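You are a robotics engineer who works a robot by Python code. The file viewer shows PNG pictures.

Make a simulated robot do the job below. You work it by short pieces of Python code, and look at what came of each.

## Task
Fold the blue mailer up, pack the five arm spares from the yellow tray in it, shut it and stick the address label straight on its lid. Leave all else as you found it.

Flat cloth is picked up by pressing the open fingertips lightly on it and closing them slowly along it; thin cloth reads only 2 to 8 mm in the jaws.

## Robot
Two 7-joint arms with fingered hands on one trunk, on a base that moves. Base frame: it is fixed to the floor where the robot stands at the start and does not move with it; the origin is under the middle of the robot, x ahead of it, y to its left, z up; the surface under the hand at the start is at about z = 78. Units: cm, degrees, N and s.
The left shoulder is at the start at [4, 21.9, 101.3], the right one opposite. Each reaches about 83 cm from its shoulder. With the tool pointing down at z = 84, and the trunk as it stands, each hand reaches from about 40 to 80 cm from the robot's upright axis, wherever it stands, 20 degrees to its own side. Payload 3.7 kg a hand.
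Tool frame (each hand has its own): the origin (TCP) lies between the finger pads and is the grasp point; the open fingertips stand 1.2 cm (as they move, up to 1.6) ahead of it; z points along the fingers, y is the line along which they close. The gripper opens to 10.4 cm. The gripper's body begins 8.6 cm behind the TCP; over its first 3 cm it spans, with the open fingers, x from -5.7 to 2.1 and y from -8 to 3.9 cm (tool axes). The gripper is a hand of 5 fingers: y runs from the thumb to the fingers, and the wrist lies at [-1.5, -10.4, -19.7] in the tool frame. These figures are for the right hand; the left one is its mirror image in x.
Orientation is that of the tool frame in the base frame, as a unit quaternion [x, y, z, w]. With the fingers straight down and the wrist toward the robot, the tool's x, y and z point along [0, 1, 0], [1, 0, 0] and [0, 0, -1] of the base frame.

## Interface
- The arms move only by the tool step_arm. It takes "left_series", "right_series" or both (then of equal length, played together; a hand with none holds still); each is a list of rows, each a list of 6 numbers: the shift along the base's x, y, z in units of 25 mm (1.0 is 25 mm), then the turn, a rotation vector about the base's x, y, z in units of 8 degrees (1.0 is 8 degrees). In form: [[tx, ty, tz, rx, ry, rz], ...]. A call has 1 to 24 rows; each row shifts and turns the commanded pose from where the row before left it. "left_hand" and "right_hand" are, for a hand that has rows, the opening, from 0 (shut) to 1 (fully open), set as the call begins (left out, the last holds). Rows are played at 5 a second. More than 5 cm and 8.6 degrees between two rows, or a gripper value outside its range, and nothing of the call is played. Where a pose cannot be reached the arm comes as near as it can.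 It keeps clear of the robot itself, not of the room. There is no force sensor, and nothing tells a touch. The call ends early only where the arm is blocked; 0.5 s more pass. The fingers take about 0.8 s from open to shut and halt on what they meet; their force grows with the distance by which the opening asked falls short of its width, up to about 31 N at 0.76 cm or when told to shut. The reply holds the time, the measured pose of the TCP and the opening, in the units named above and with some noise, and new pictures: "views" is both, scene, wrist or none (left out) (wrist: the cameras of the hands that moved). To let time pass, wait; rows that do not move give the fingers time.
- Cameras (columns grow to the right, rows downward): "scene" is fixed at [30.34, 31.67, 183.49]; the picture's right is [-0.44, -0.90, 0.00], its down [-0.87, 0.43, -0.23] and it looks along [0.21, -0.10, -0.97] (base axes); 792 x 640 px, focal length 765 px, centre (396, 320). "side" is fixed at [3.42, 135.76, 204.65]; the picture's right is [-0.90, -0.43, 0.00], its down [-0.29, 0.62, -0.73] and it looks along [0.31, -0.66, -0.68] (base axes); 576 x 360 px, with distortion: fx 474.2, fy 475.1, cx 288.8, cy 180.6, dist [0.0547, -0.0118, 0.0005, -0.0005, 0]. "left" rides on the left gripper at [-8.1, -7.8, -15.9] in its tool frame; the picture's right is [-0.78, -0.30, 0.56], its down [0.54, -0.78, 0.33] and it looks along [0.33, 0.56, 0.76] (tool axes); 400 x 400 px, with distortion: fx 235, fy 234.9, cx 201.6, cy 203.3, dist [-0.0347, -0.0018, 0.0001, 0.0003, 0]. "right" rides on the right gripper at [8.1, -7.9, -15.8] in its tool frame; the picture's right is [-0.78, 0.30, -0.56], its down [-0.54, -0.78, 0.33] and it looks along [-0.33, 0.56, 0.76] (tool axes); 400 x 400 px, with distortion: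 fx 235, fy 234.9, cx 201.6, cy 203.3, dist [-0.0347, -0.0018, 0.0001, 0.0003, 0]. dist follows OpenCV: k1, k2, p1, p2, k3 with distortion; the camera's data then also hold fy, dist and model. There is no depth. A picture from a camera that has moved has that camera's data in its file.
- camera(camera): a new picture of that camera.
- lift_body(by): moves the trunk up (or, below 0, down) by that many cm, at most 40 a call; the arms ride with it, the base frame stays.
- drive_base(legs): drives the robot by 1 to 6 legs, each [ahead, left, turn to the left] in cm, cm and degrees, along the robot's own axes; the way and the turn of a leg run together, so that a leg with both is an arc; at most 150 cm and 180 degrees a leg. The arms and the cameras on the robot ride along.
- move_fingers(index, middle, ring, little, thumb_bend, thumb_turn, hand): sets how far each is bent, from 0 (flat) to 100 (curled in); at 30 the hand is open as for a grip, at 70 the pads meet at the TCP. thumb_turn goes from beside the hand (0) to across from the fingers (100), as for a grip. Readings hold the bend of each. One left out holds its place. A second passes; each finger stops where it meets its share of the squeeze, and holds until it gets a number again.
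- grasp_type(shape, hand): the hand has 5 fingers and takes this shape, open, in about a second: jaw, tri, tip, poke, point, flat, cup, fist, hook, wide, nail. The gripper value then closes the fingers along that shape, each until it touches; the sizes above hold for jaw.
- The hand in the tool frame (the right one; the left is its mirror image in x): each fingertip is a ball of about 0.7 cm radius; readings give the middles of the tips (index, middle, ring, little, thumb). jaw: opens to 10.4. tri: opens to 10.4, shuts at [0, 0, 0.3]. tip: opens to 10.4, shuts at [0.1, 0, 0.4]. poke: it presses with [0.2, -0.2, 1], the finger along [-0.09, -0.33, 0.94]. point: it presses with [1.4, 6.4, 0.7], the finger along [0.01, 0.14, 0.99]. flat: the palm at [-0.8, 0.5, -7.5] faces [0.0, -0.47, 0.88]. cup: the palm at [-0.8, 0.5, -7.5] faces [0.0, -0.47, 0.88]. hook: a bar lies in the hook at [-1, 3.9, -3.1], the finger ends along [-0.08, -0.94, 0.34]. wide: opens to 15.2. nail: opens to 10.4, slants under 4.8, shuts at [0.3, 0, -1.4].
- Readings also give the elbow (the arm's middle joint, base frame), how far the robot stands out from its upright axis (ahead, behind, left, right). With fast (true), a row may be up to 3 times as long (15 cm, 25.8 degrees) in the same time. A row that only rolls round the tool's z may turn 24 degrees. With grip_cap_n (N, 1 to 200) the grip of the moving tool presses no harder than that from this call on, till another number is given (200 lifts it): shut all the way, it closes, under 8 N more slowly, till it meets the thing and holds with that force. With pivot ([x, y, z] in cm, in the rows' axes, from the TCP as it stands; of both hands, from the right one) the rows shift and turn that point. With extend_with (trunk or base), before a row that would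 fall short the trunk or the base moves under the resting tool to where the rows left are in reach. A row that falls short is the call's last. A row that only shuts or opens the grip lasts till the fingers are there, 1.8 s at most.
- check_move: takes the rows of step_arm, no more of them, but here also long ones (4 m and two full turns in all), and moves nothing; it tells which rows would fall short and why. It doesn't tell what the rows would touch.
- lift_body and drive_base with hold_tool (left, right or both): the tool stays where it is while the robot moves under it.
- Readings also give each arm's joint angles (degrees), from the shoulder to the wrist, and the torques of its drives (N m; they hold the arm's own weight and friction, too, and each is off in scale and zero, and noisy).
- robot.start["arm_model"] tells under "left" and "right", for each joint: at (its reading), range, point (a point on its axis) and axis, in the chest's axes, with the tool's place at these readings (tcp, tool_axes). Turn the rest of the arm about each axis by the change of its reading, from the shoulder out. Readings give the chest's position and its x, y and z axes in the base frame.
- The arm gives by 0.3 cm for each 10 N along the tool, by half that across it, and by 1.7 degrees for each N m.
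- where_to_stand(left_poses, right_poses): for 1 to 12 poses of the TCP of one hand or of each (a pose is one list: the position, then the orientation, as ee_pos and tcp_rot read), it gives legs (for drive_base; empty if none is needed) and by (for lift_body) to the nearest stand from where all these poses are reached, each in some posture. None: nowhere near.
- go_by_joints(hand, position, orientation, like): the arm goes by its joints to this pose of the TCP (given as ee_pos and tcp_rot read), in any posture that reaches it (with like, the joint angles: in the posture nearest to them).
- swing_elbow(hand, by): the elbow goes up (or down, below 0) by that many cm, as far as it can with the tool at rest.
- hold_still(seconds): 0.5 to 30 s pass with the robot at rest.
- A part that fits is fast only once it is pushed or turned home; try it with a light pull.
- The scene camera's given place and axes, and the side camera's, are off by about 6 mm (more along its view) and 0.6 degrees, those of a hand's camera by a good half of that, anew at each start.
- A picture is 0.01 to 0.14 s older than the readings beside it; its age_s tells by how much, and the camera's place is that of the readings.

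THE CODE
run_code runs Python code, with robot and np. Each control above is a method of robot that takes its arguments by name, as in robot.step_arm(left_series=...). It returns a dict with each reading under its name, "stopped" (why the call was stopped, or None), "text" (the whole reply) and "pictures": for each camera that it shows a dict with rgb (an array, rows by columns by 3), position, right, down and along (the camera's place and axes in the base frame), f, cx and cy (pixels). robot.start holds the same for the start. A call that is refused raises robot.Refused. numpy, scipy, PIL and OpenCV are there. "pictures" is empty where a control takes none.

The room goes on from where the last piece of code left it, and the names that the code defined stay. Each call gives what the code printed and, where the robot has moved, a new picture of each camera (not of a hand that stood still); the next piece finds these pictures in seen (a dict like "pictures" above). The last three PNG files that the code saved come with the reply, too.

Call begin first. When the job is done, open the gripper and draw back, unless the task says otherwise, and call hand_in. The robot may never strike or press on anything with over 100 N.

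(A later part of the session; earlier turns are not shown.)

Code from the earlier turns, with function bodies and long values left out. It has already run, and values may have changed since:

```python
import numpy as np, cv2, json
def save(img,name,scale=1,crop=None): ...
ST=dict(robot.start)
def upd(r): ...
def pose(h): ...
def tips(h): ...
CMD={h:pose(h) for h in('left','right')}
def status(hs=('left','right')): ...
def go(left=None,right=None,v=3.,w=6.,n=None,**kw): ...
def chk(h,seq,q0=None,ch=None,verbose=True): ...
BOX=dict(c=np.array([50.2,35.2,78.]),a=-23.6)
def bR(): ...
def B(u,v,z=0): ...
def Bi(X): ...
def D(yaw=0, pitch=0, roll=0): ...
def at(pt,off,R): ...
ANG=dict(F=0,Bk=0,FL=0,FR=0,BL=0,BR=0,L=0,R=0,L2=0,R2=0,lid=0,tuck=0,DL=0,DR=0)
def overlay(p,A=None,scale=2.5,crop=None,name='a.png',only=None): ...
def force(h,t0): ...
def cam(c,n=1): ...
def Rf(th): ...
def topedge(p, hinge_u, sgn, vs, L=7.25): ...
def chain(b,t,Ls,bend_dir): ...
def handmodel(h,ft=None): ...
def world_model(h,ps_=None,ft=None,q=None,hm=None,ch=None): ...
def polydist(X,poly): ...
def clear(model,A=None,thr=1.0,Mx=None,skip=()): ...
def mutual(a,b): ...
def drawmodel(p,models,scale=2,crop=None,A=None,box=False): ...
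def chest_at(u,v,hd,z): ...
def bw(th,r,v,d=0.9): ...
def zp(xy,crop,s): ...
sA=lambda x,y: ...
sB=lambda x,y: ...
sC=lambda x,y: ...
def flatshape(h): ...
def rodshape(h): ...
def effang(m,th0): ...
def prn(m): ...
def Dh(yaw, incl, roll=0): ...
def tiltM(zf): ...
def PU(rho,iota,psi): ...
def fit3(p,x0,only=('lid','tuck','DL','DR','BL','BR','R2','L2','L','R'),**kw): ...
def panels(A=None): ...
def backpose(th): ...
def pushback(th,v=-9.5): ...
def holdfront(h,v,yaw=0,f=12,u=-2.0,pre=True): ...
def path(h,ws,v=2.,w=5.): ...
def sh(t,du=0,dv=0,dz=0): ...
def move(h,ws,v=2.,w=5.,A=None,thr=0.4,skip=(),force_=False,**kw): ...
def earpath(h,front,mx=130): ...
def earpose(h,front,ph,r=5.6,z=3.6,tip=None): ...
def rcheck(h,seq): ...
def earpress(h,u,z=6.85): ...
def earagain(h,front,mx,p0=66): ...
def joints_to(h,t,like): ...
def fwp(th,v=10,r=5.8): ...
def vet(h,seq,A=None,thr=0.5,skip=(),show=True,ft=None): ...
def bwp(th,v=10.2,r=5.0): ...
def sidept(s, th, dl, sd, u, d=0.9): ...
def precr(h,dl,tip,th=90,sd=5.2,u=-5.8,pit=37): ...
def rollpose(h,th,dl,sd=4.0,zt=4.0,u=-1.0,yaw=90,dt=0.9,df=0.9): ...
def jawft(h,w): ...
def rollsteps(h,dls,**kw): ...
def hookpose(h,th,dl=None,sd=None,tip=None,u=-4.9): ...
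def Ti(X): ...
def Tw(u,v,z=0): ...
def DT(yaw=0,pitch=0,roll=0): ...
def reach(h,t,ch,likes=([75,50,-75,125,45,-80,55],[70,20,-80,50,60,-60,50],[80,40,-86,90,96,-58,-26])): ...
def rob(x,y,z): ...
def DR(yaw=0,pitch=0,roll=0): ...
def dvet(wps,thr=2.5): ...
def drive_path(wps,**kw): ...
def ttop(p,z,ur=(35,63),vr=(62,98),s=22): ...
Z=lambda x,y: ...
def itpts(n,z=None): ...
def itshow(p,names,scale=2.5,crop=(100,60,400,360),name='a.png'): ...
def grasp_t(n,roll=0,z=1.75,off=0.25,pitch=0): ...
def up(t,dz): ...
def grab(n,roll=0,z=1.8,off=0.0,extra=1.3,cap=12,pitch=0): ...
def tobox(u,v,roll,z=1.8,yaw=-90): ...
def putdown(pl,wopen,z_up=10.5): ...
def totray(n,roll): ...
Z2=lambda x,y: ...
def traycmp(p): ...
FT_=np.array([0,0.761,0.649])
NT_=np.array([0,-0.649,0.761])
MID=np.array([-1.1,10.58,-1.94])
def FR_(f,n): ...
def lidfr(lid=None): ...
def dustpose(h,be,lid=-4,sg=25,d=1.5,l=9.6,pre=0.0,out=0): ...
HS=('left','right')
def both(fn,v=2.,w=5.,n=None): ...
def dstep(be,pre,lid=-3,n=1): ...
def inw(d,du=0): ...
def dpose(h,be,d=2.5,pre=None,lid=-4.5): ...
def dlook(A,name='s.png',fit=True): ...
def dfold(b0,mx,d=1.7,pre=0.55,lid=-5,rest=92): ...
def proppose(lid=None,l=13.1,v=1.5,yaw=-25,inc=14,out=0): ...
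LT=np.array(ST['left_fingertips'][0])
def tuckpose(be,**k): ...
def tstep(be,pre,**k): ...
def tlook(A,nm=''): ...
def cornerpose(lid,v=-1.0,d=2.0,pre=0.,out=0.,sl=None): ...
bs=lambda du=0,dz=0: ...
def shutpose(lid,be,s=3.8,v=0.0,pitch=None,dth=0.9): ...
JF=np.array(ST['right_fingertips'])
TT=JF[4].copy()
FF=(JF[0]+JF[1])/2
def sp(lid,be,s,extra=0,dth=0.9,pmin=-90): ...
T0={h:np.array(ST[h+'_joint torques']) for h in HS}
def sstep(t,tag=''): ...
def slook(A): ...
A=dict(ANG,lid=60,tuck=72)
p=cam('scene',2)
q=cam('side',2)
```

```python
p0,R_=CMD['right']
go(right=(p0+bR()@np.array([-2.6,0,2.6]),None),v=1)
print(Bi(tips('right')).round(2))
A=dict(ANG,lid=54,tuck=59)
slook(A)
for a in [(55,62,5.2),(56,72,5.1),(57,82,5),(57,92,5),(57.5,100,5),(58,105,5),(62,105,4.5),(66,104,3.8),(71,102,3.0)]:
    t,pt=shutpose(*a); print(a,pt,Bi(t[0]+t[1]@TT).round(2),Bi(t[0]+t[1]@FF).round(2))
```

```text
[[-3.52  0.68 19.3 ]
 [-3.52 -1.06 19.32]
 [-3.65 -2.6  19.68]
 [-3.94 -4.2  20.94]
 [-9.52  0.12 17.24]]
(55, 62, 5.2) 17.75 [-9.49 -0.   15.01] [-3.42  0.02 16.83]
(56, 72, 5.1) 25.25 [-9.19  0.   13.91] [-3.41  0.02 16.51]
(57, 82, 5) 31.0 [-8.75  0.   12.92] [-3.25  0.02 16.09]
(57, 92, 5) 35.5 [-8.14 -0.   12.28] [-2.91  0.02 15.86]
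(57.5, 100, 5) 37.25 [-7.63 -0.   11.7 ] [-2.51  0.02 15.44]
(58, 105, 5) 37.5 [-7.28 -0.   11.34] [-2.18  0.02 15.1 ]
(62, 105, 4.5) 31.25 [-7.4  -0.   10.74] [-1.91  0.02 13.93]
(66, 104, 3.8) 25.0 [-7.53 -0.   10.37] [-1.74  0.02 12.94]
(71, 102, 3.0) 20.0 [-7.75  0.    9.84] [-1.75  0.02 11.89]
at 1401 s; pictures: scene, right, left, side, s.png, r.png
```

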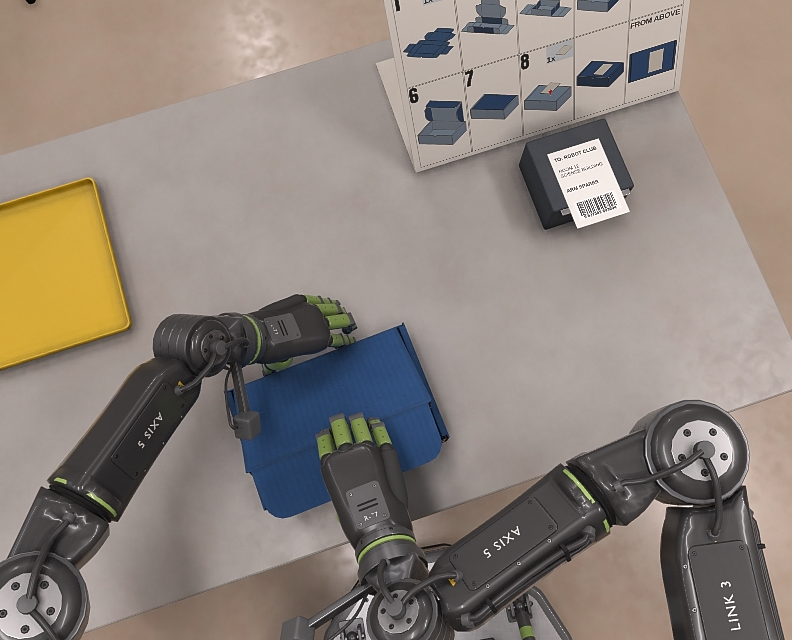

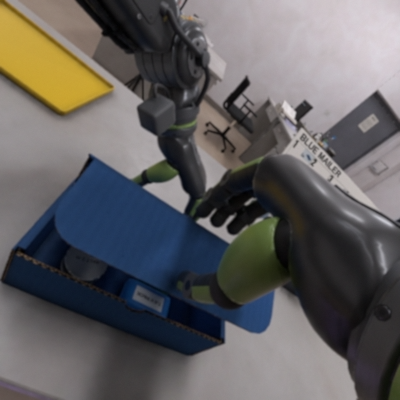

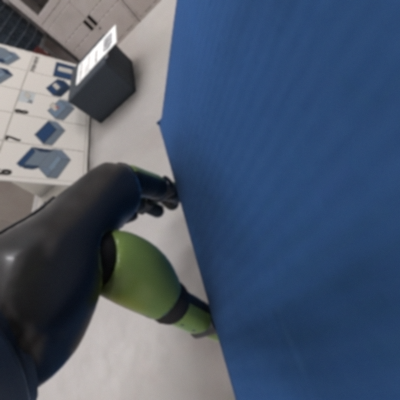

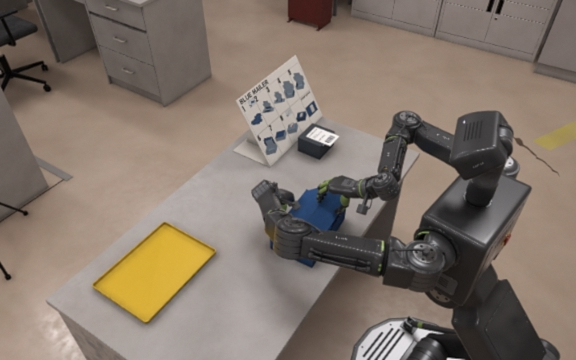

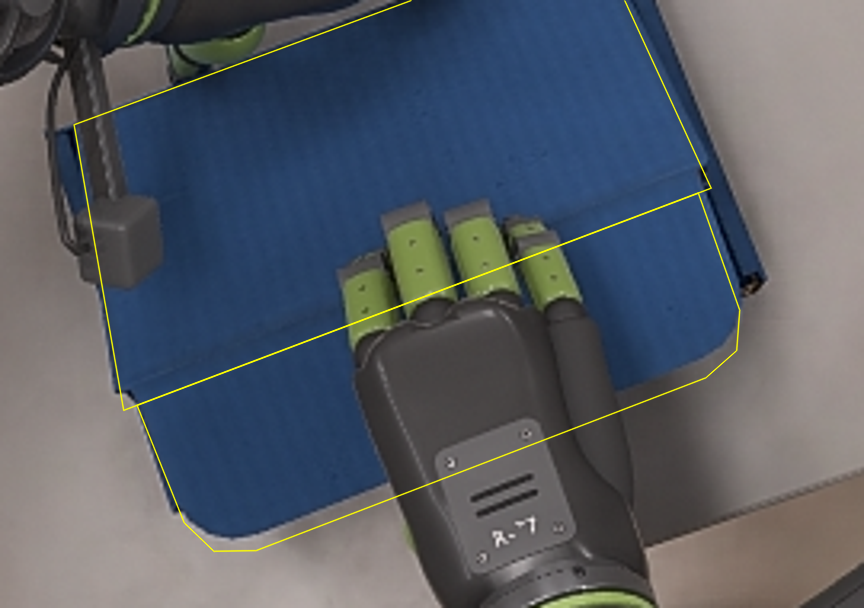

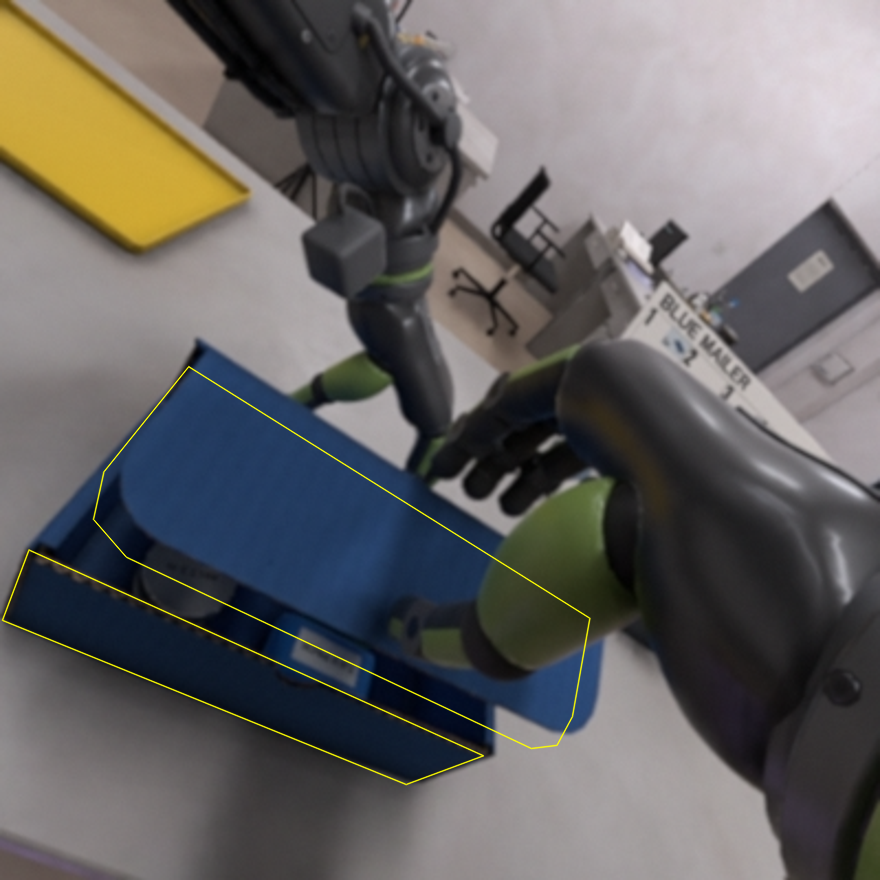

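```python
PL=[(53,61,5.4),(57,68,5.4),(58,75,5.3),(58,85,5.2),(58,95,5.1),(58,105,5),(62,105,4.5),(66,104,3.8),(71,102,3.0)]
ws=[sp(*a,extra=(4 if i<5 else 0),pmin=20) for i,a in enumerate(PL)]
for a,t in zip(PL,ws): print(a,Bi(t[0]+t[1]@TT).round(2),Bi(t[0]+t[1]@FF).round(2)); chk('right',[t])
print(rcheck('right',path('right',ws,2,5)))
print([j['range'] for j in robot.start['arm_model']['right']['joints']] if 'joints' in robot.start['arm_model']['right'] else robot.start['arm_model']['right'])
print(Bi(tips('left')).round(2))
```

```text
(53, 61, 5.4) [-9.42  0.   15.63] [-3.48  0.02 17.84]
right max err 0.00 q [  88.    8.  -94.  122.   29. -101.  100.]
(57, 68, 5.4) [-9.71  0.   13.76] [-4.27  0.02 17.02]
right max err 0.00 q [  87.    6. -103.  126.   14. -106.  107.]
(58, 75, 5.3) [-9.42 -0.   12.94] [-4.3   0.02 16.68]
right max err 0.00 q [  86.    4. -108.  125.    7. -108.  109.]
(58, 85, 5.2) [-8.79 -0.   12.27] [-4.04  0.02 16.46]
right max err 0.01 q [  85.    3. -113.  124.    0. -110.  111.]
(58, 95, 5.1) [-8.07 -0.   11.73] [-3.43  0.02 16.05]
right max err 0.00 q [  85.    3. -114.  123.   -2. -109.  112.]
(58, 105, 5) [-7.28 -0.   11.34] [-2.18  0.02 15.1 ]
right max err 0.00 q [  84.    5. -109.  121.    4. -103.  109.]
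(62, 105, 4.5) [-7.4  -0.   10.74] [-1.91  0.02 13.93]
right max err 0.00 q [  84.    7. -106.  120.   11. -100.  106.]
(66, 104, 3.8) [-7.53 -0.   10.37] [-1.74  0.02 12.94]
right max err 0.02 q [  84.    8. -102.  118.   18.  -96.  103.]
(71, 102, 3.0) [-7.75  0.    9.84] [-1.75  0.02 11.89]
right max err 0.01 q [  83.    8. -100.  117.   23.  -94.  101.]
True
{'at': [106.73, 24.43, -67.31, 71.93, -111.99, 96.88, -137.54], 'range': [[-66.0, 170.0], [-23.0, 147.0], [-147.0, 147.0], [2.0, 144.0], [-164.0, 164.0], [-115.0, 115.0], [-172.0, 172.0]], 'point': [[3.8, -15.15, 0.05], [3.8, -22.0, 0.05], [12.1, -25.93, 2.55], [31.95, -33.44, 9.36], [38.24, -28.47, 14.61], [48.42, -15.14, 25.33], [51.74, -15.13, 20.95]], 'axis': [[0.0, -1.0, -0.0008], [0.2897, 0.0008, -0.9571], [0.8715, -0.4137, 0.2634], [-0.4199, -0.3519, 0.8365], [0.5112, 0.6699, 0.5384], [-0.5381, 0.738, -0.4072], [0.6041, 0.0008, -0.7969]], 'slides': [False, False, False, False, False, False, False], 'tcp': [58.92, -13.62, 5.64], 'tool_axes': [[-0.0001, 1.0, 0.0008], [1.0, 0.0001, 0.0029], [0.0029, 0.0008, -1.0]]}
[[ 9.23 -5.15  4.31]
 [11.   -5.49  4.49]
 [12.6  -5.35  4.82]
 [14.2  -5.04  6.73]
 [ 9.17  6.3   4.65]]
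at 1401 s; pictures: scene, side
```

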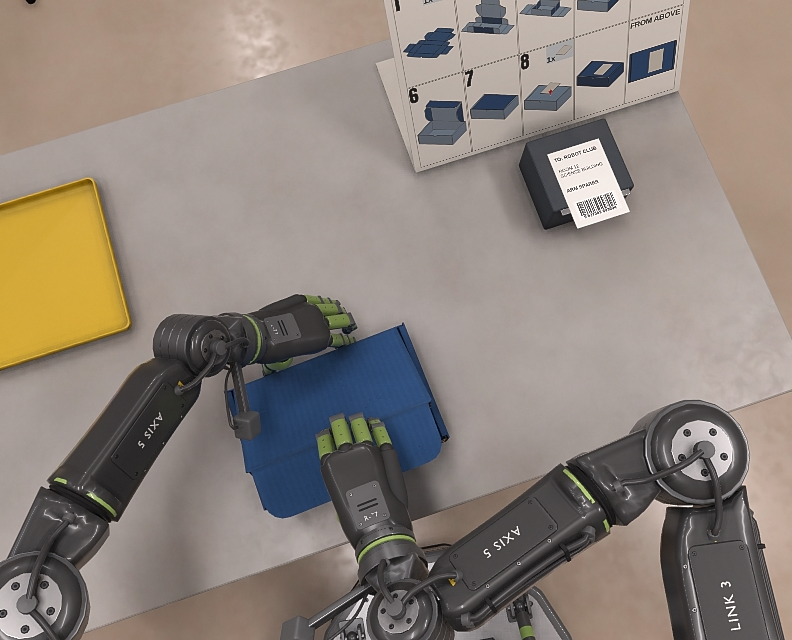

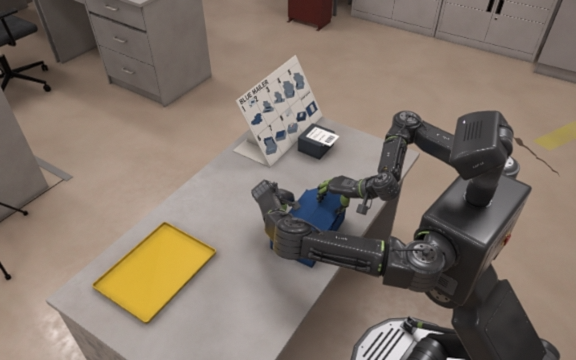

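```python
for h in HS: T0[h]=np.array(ST[h+'_joint torques'])
for a in PL[:3]: sstep(sp(*a,extra=2,pmin=20),str(a))
slook(dict(ANG,lid=58,tuck=75))
```

```text
(53, 61, 5.4) thumb [-9.39  0.13 15.59] mid [-3.4  -1.05 17.67] 4.74 [[-0.6, 0.7, -0.3], [0.5, 0.0, 0.2]]
(57, 68, 5.4) thumb [-9.67  0.12 13.97] mid [-4.13 -1.02 17.01] 4.81 [[-0.8, 1.1, -0.2], [1.1, 0.2, 1.5]]
(58, 75, 5.3) thumb [-9.43  0.18 13.11] mid [-4.18 -0.96 16.64] 4.76 [[-0.8, 1.0, -0.1], [2.6, 1.0, 0.7]]
at 1405 s; pictures: scene, right, left, side, s.png, r.png
```

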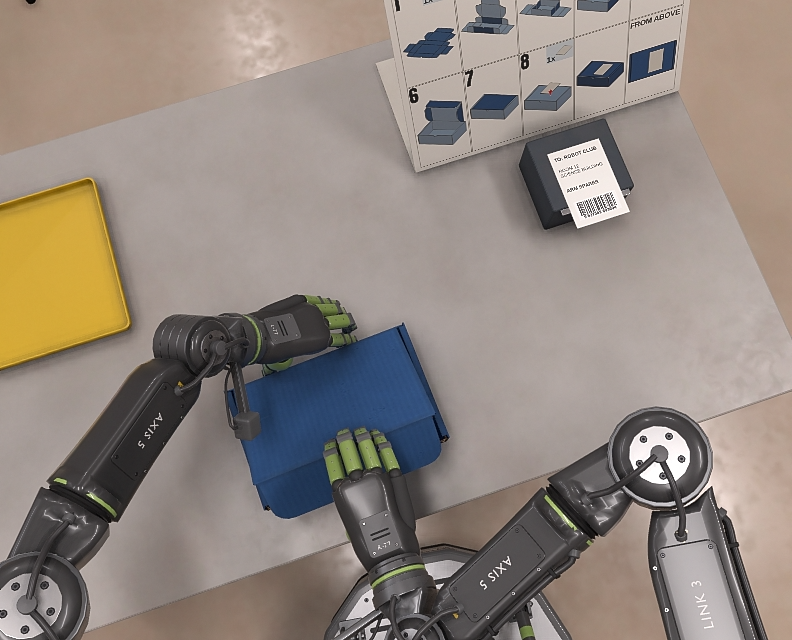

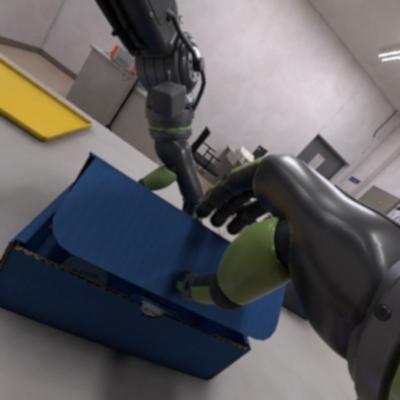

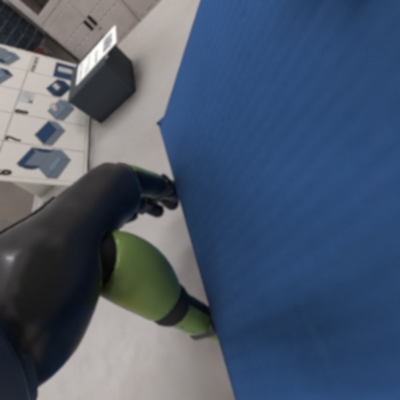

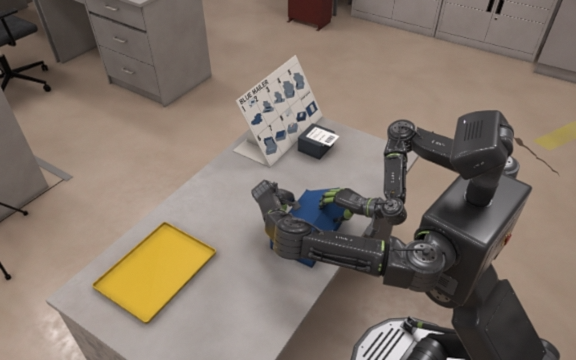

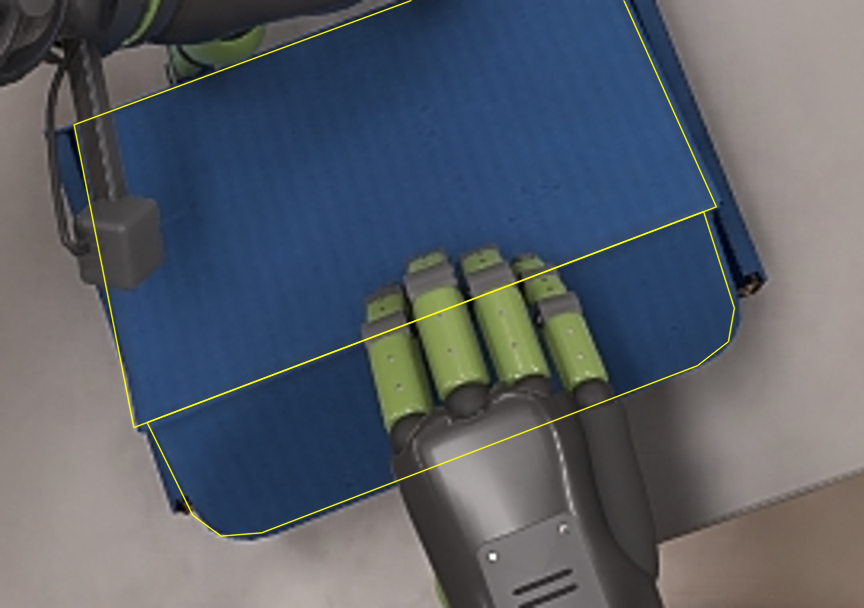

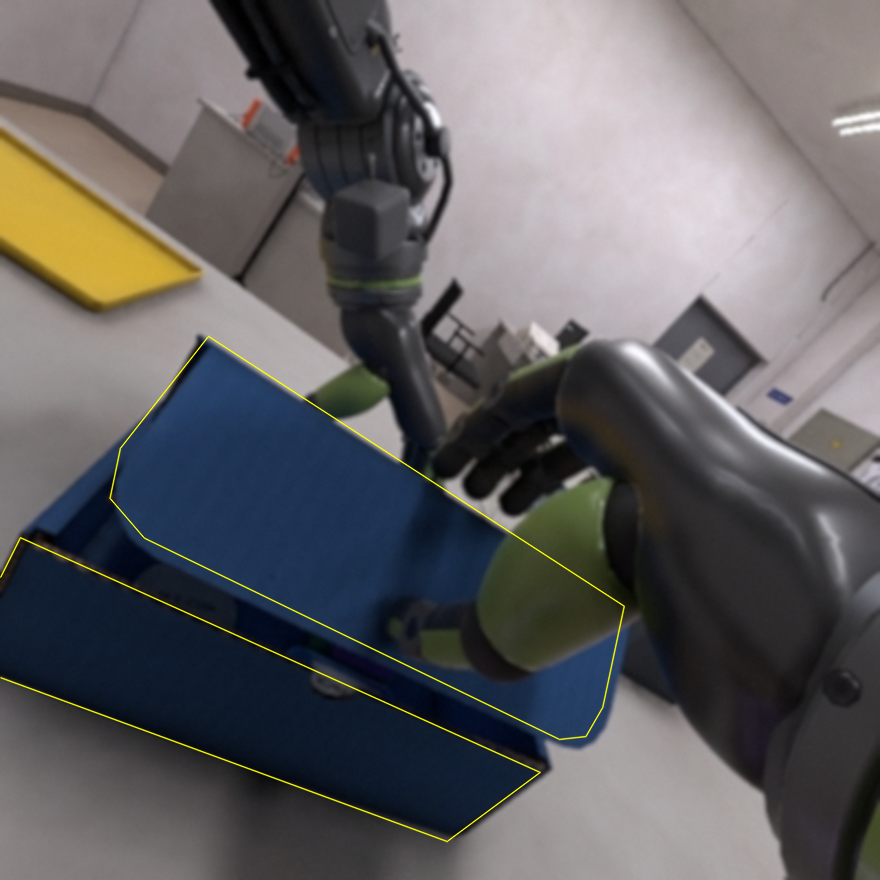

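```python
for a in [(58,80,5.25),(58,85,5.2),(58,90,5.15),(58,95,5.1)]: sstep(sp(*a,extra=2,pmin=20),str(a))
slook(dict(ANG,lid=58,tuck=94))
```

```text
(58, 80, 5.25) thumb [-9.13  0.2  12.48] mid [-3.96 -0.9  16.42] 4.8 [[-1.1, 1.6, 0.3], [2.9, 3.9, 0.5]]
(58, 85, 5.2) thumb [-8.98  0.1  12.48] mid [-3.99 -1.02 16.41] 4.83 [[-0.0, 0.9, -0.7], [1.7, 1.9, 1.2]]
(58, 90, 5.15) thumb [-8.39  0.08 12.05] mid [-3.58 -1.04 16.21] 4.76 [[0.3, 0.9, -0.4], [2.8, 2.0, 0.1]]
(58, 95, 5.1) thumb [-8.16  0.16 11.73] mid [-3.38 -1.   15.91] 4.75 [[0.6, 0.5, -0.8], [1.8, 2.7, 1.1]]
at 1412 s; pictures: scene, right, left, side, s.png, r.png
```

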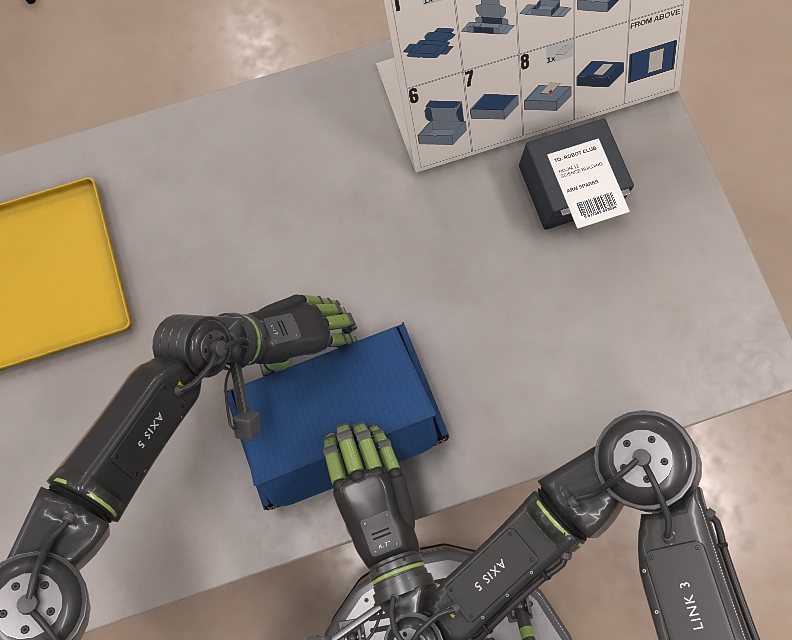

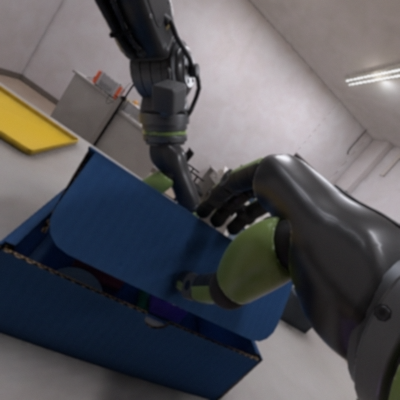

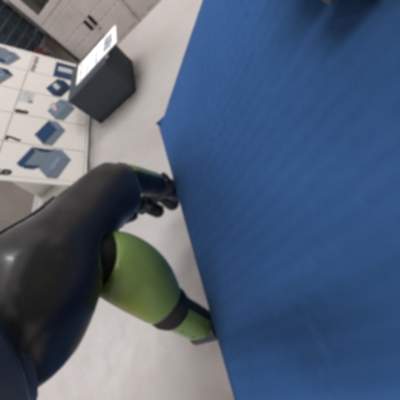

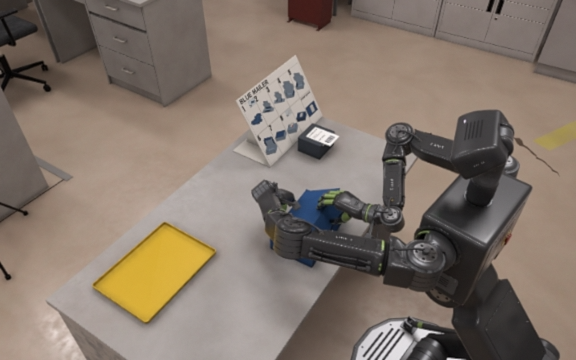

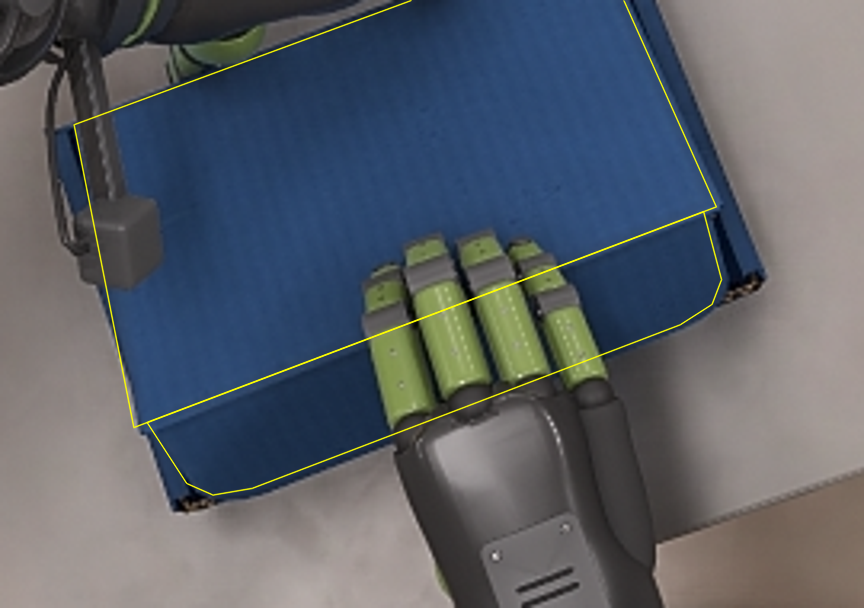

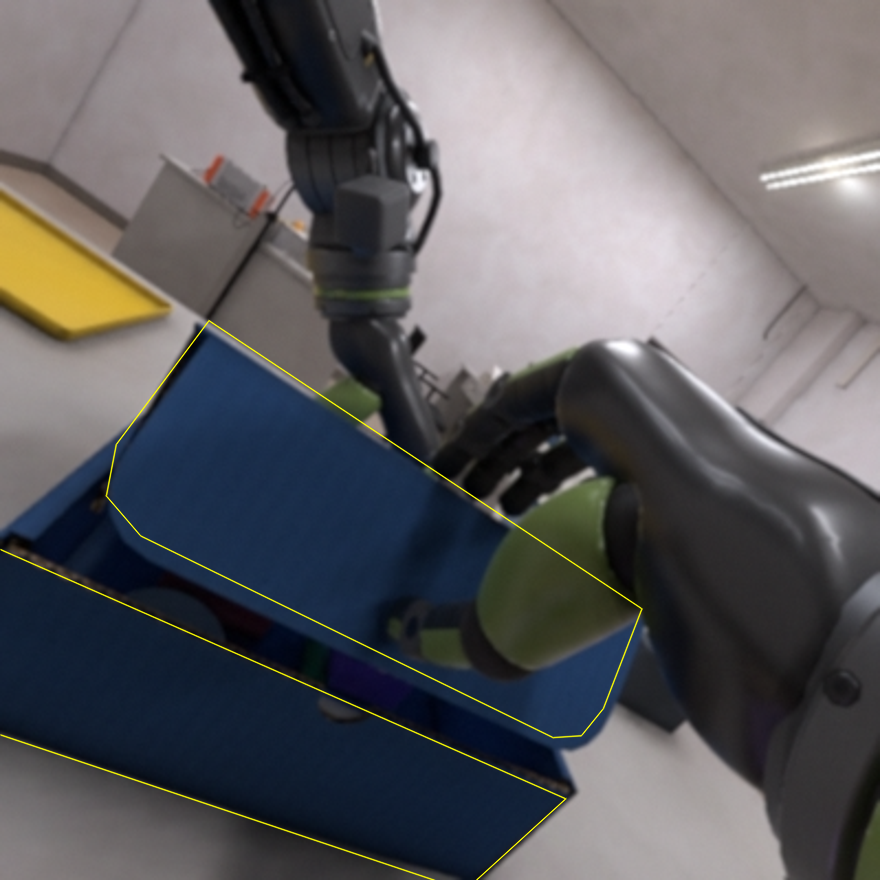

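```python
for a in [(59,100,4.9),(59,106,4.9)]: sstep(sp(*a,extra=2,pmin=20),str(a))
slook(dict(ANG,lid=59,tuck=104))
```

```text
(59, 100, 4.9) thumb [-7.73  0.1  11.54] mid [-2.73 -0.97 15.3 ] 4.76 [[1.0, -0.3, -0.4], [1.9, 2.7, -0.4]]
(59, 106, 4.9) thumb [-7.56  0.17 11.13] mid [-2.37 -0.93 15.  ] 4.83 [[0.8, 0.6, -0.5], [1.2, 2.1, -0.8]]
at 1417 s; pictures: scene, right, left, side, s.png, r.png
```

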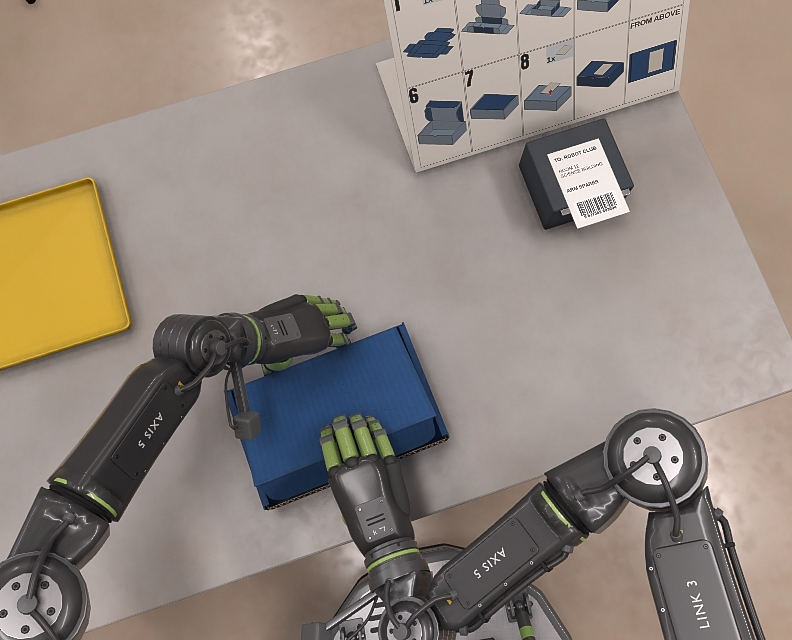

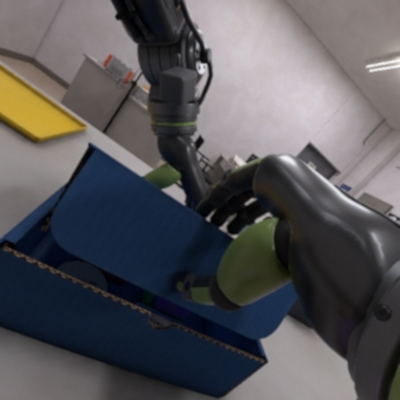

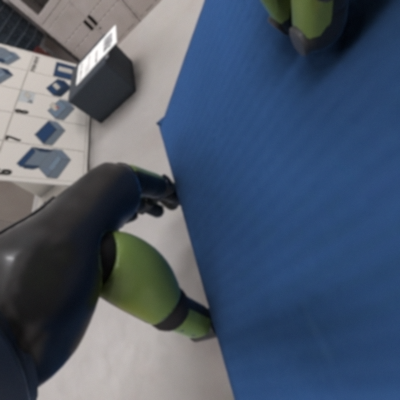

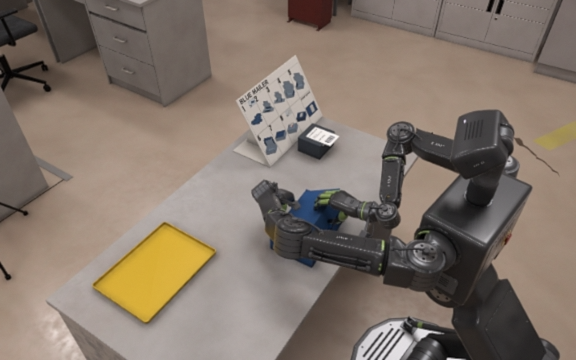

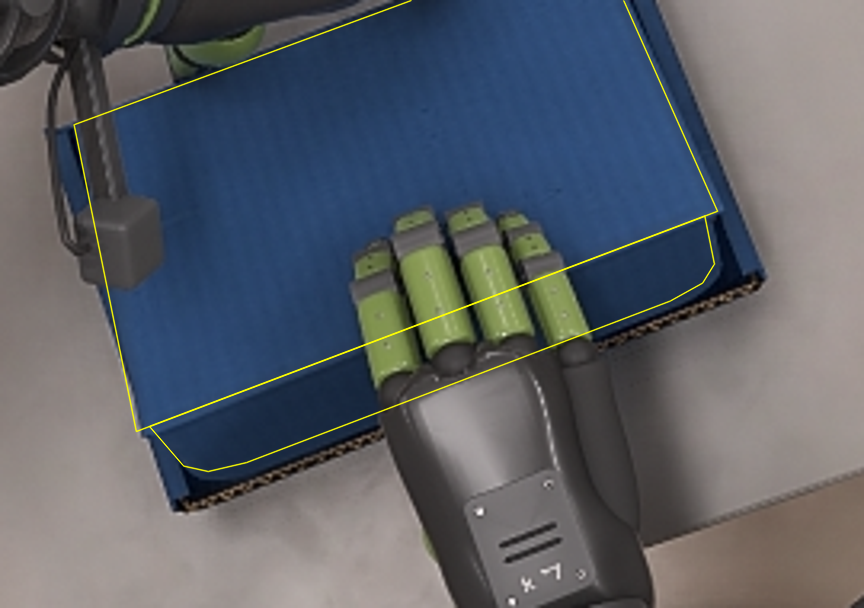

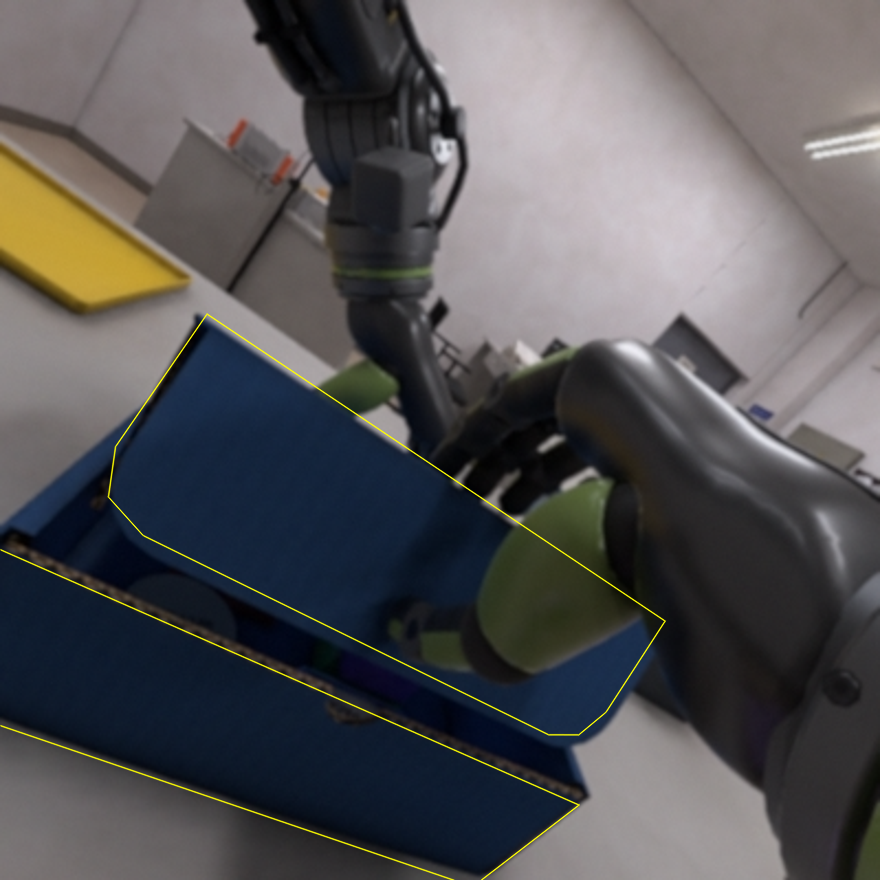

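```python
for a in [(62,108,4.5),(65,108,4.0)]: sstep(sp(*a,extra=0,pmin=20),str(a))
slook(dict(ANG,lid=65,tuck=102)); print(ST['right_bend'])
```

```text
(62, 108, 4.5) thumb [-7.25  0.19 10.6 ] mid [-1.72 -0.91 13.99] 4.9 [[1.1, 0.1, -0.6], [2.6, 3.0, -0.6]]
(65, 108, 4.0) thumb [-7.39  0.12 10.43] mid [-1.55 -0.93 13.26] 4.9 [[0.8, 1.3, -0.4], [0.6, 1.1, 1.1]]
[51.0, 51.0, 52.0, 52.0, 52.0, 100.0]
at 1422 s; pictures: scene, right, side, s.png, r.png
```

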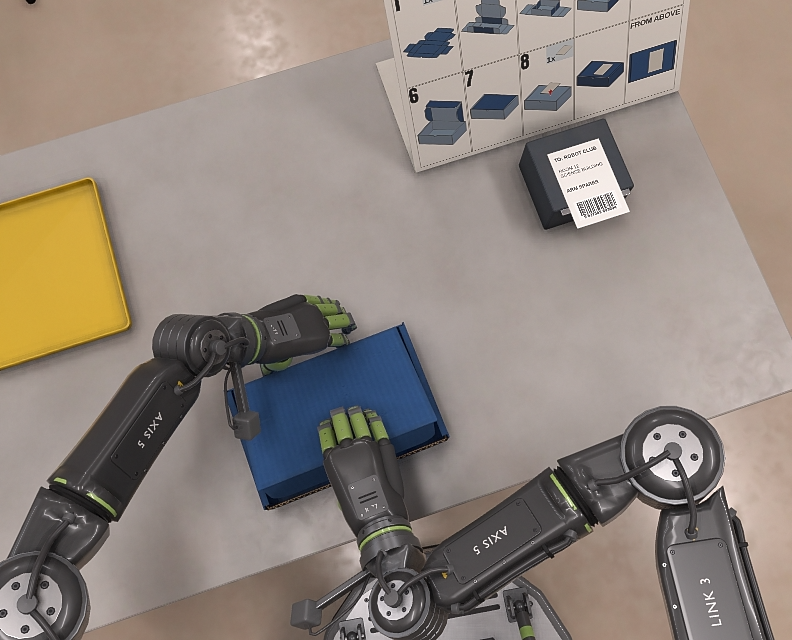

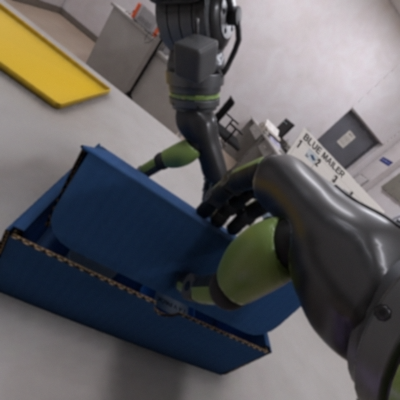

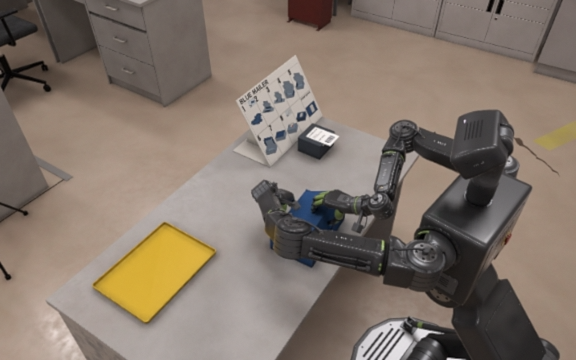

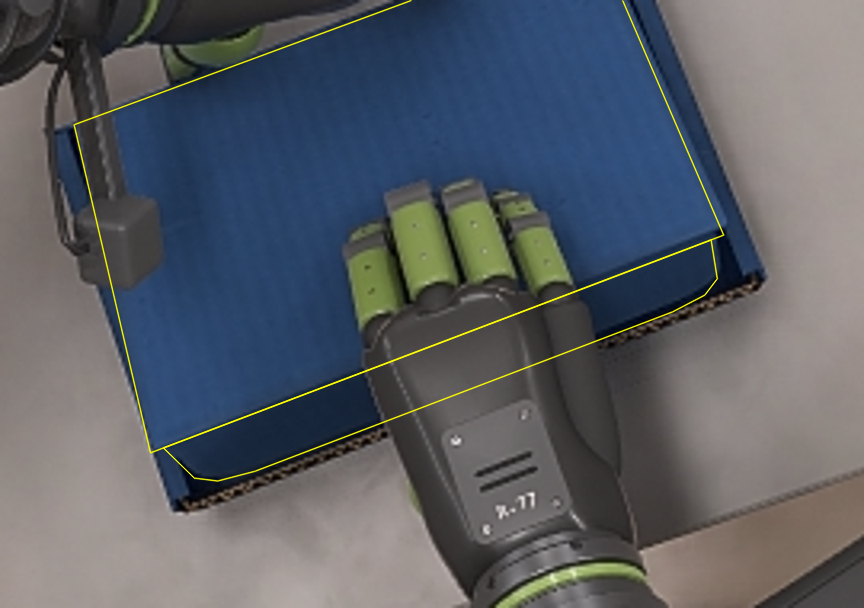

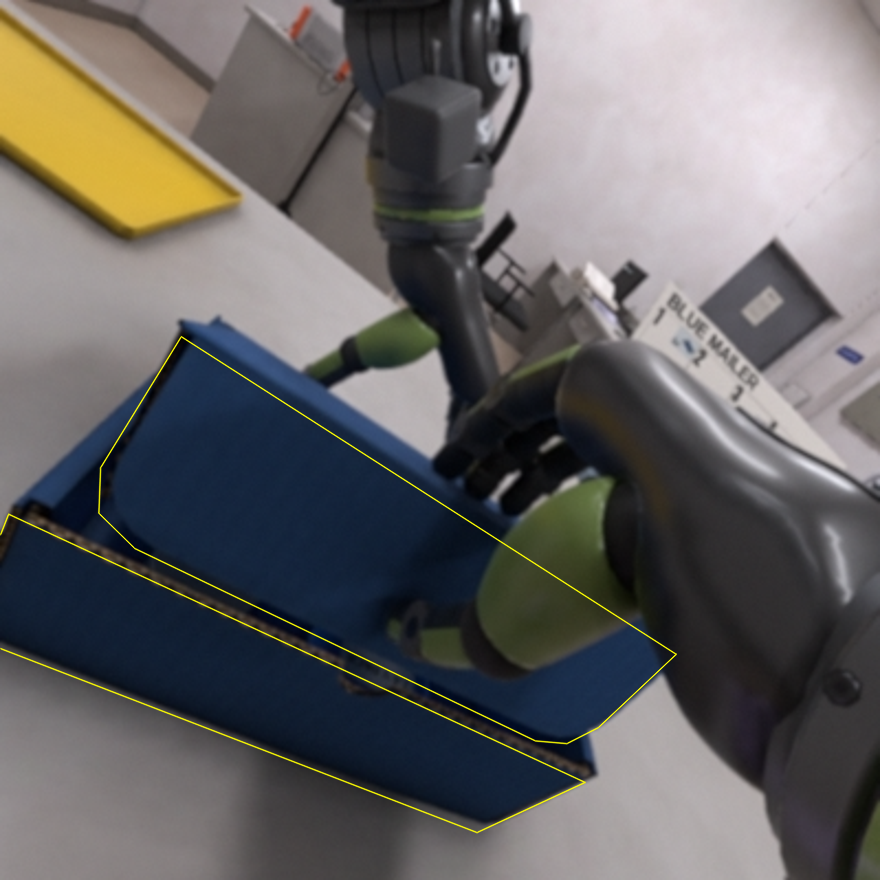

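```python
for a in [(68,107,3.5),(71,106,3.0),(73,105,2.7)]: sstep(sp(*a,extra=0,pmin=10),str(a))
slook(dict(ANG,lid=72,tuck=100)); print(ST['right_bend'])
```

```text
(68, 107, 3.5) thumb [-7.35  0.06 10.35] mid [-1.7  -0.98 12.64] 4.59 [[1.1, 1.2, -0.6], [-0.3, 1.6, 1.5]]
(71, 106, 3.0) thumb [-7.67  0.2   9.84] mid [-1.67 -1.01 11.9 ] 4.76 [[1.4, -0.4, -1.0], [1.1, 1.7, 1.1]]
(73, 105, 2.7) thumb [-7.42  0.01  9.73] mid [-1.39 -1.05 11.74] 4.85 [[1.1, 1.3, 0.1], [0.5, 0.7, 1.2]]
[51.0, 51.0, 52.0, 52.0, 51.0, 100.0]
at 1428 s; pictures: scene, right, side, s.png, r.png
```

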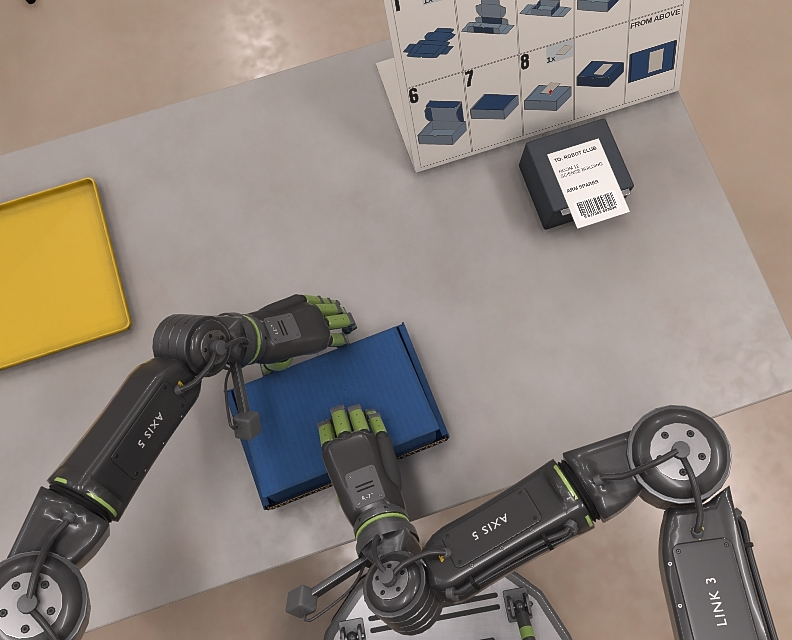

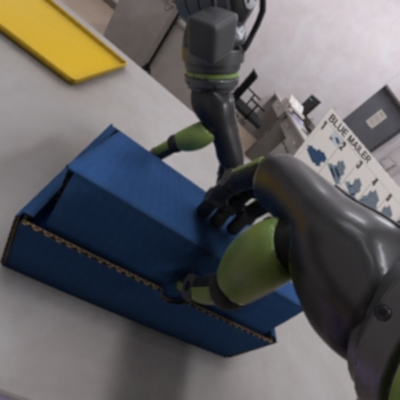

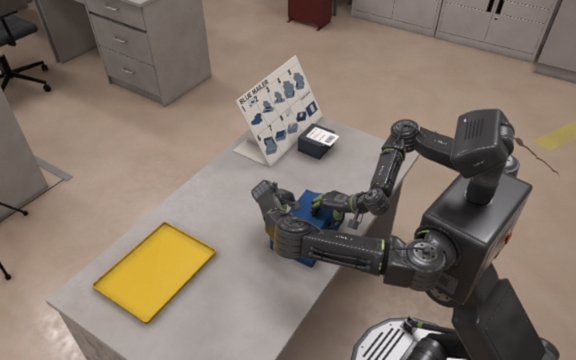

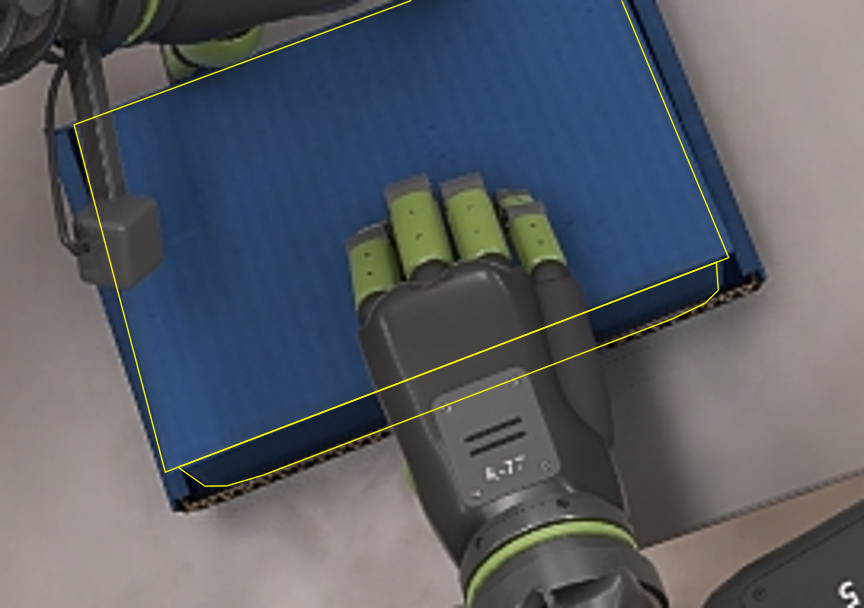

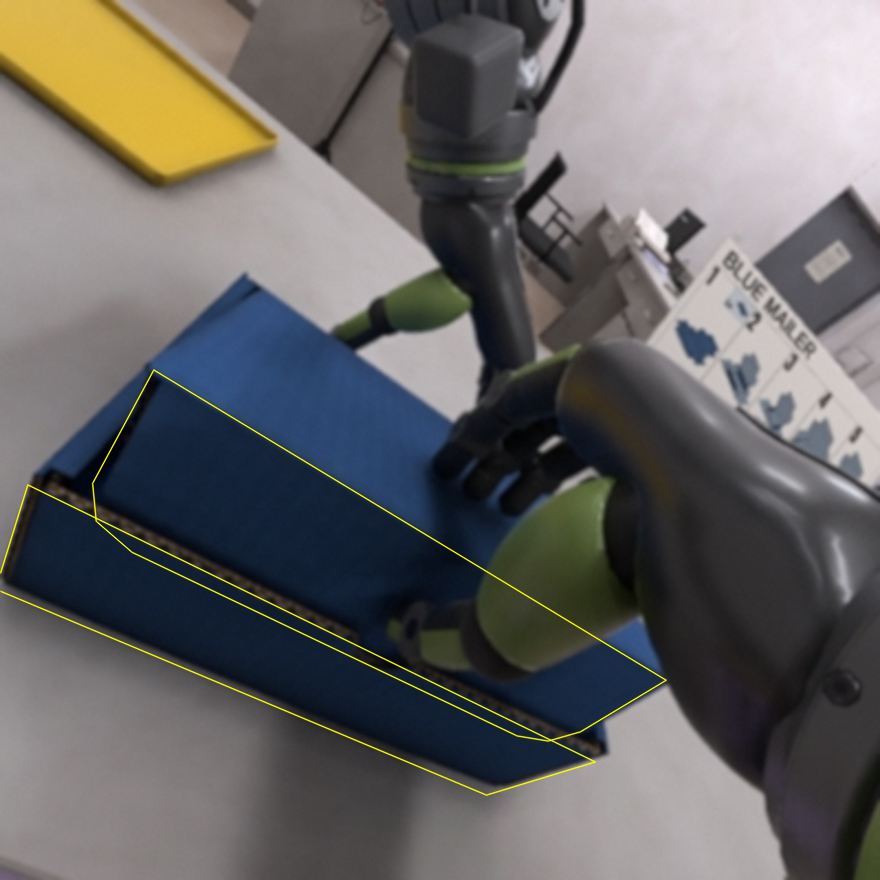

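```python
upd(robot.move_fingers(thumb_bend=32,hand='right'))
T=Bi(tips('right')); print(T.round(2),ST['right_bend'])
p_,R_=pose('right'); FF2=R_.T@((tips('right')[0]+tips('right')[1])/2-p_); print(FF2)
def lidpress(lid,l=10.4,pitch=18,d=0.87):
    Hh,e,o=lidfr(lid); return at(B(*(Hh+l*e+d*o)),FF,D(0,pitch))
for lid in (75,78,81,84):
    sstep(lidpress(lid),str(lid))
slook(dict(ANG,lid=83,tuck=93)); print(ST['right_bend'])
```

```text
[[-1.54  0.79 11.55]
 [-1.4  -0.89 11.52]
 [-1.65 -2.49 11.88]
 [-1.92 -4.1  13.13]
 [-9.95 -0.3   8.87]] [52.0, 51.0, 52.0, 52.0, 36.0, 100.0]
[-0.22  3.17  0.41]
75 thumb [-10.02  -0.35   8.86] mid [-1.42 -0.94 11.36] 7.43 [[-1.7, 1.9, 0.7], [3.2, 0.2, 1.9]]
78 thumb [-10.28  -0.34   8.26] mid [-1.63 -0.99 10.81] 7.43 [[-0.4, 0.2, -0.8], [6.0, 2.4, -0.9]]
81 thumb [-10.46  -0.42   7.55] mid [-1.81 -1.08 10.11] 7.43 [[-1.1, 0.7, -0.0], [3.6, -0.1, 0.1]]
84 thumb [-10.5   -0.3    7.16] mid [-1.98 -0.9   9.71] 7.43 [[-1.2, 1.0, -0.0], [3.2, -0.7, 1.7]]
[52.0, 51.0, 52.0, 52.0, 36.0, 100.0]
at 1436 s; pictures: scene, right, left, side, s.png, r.png
```

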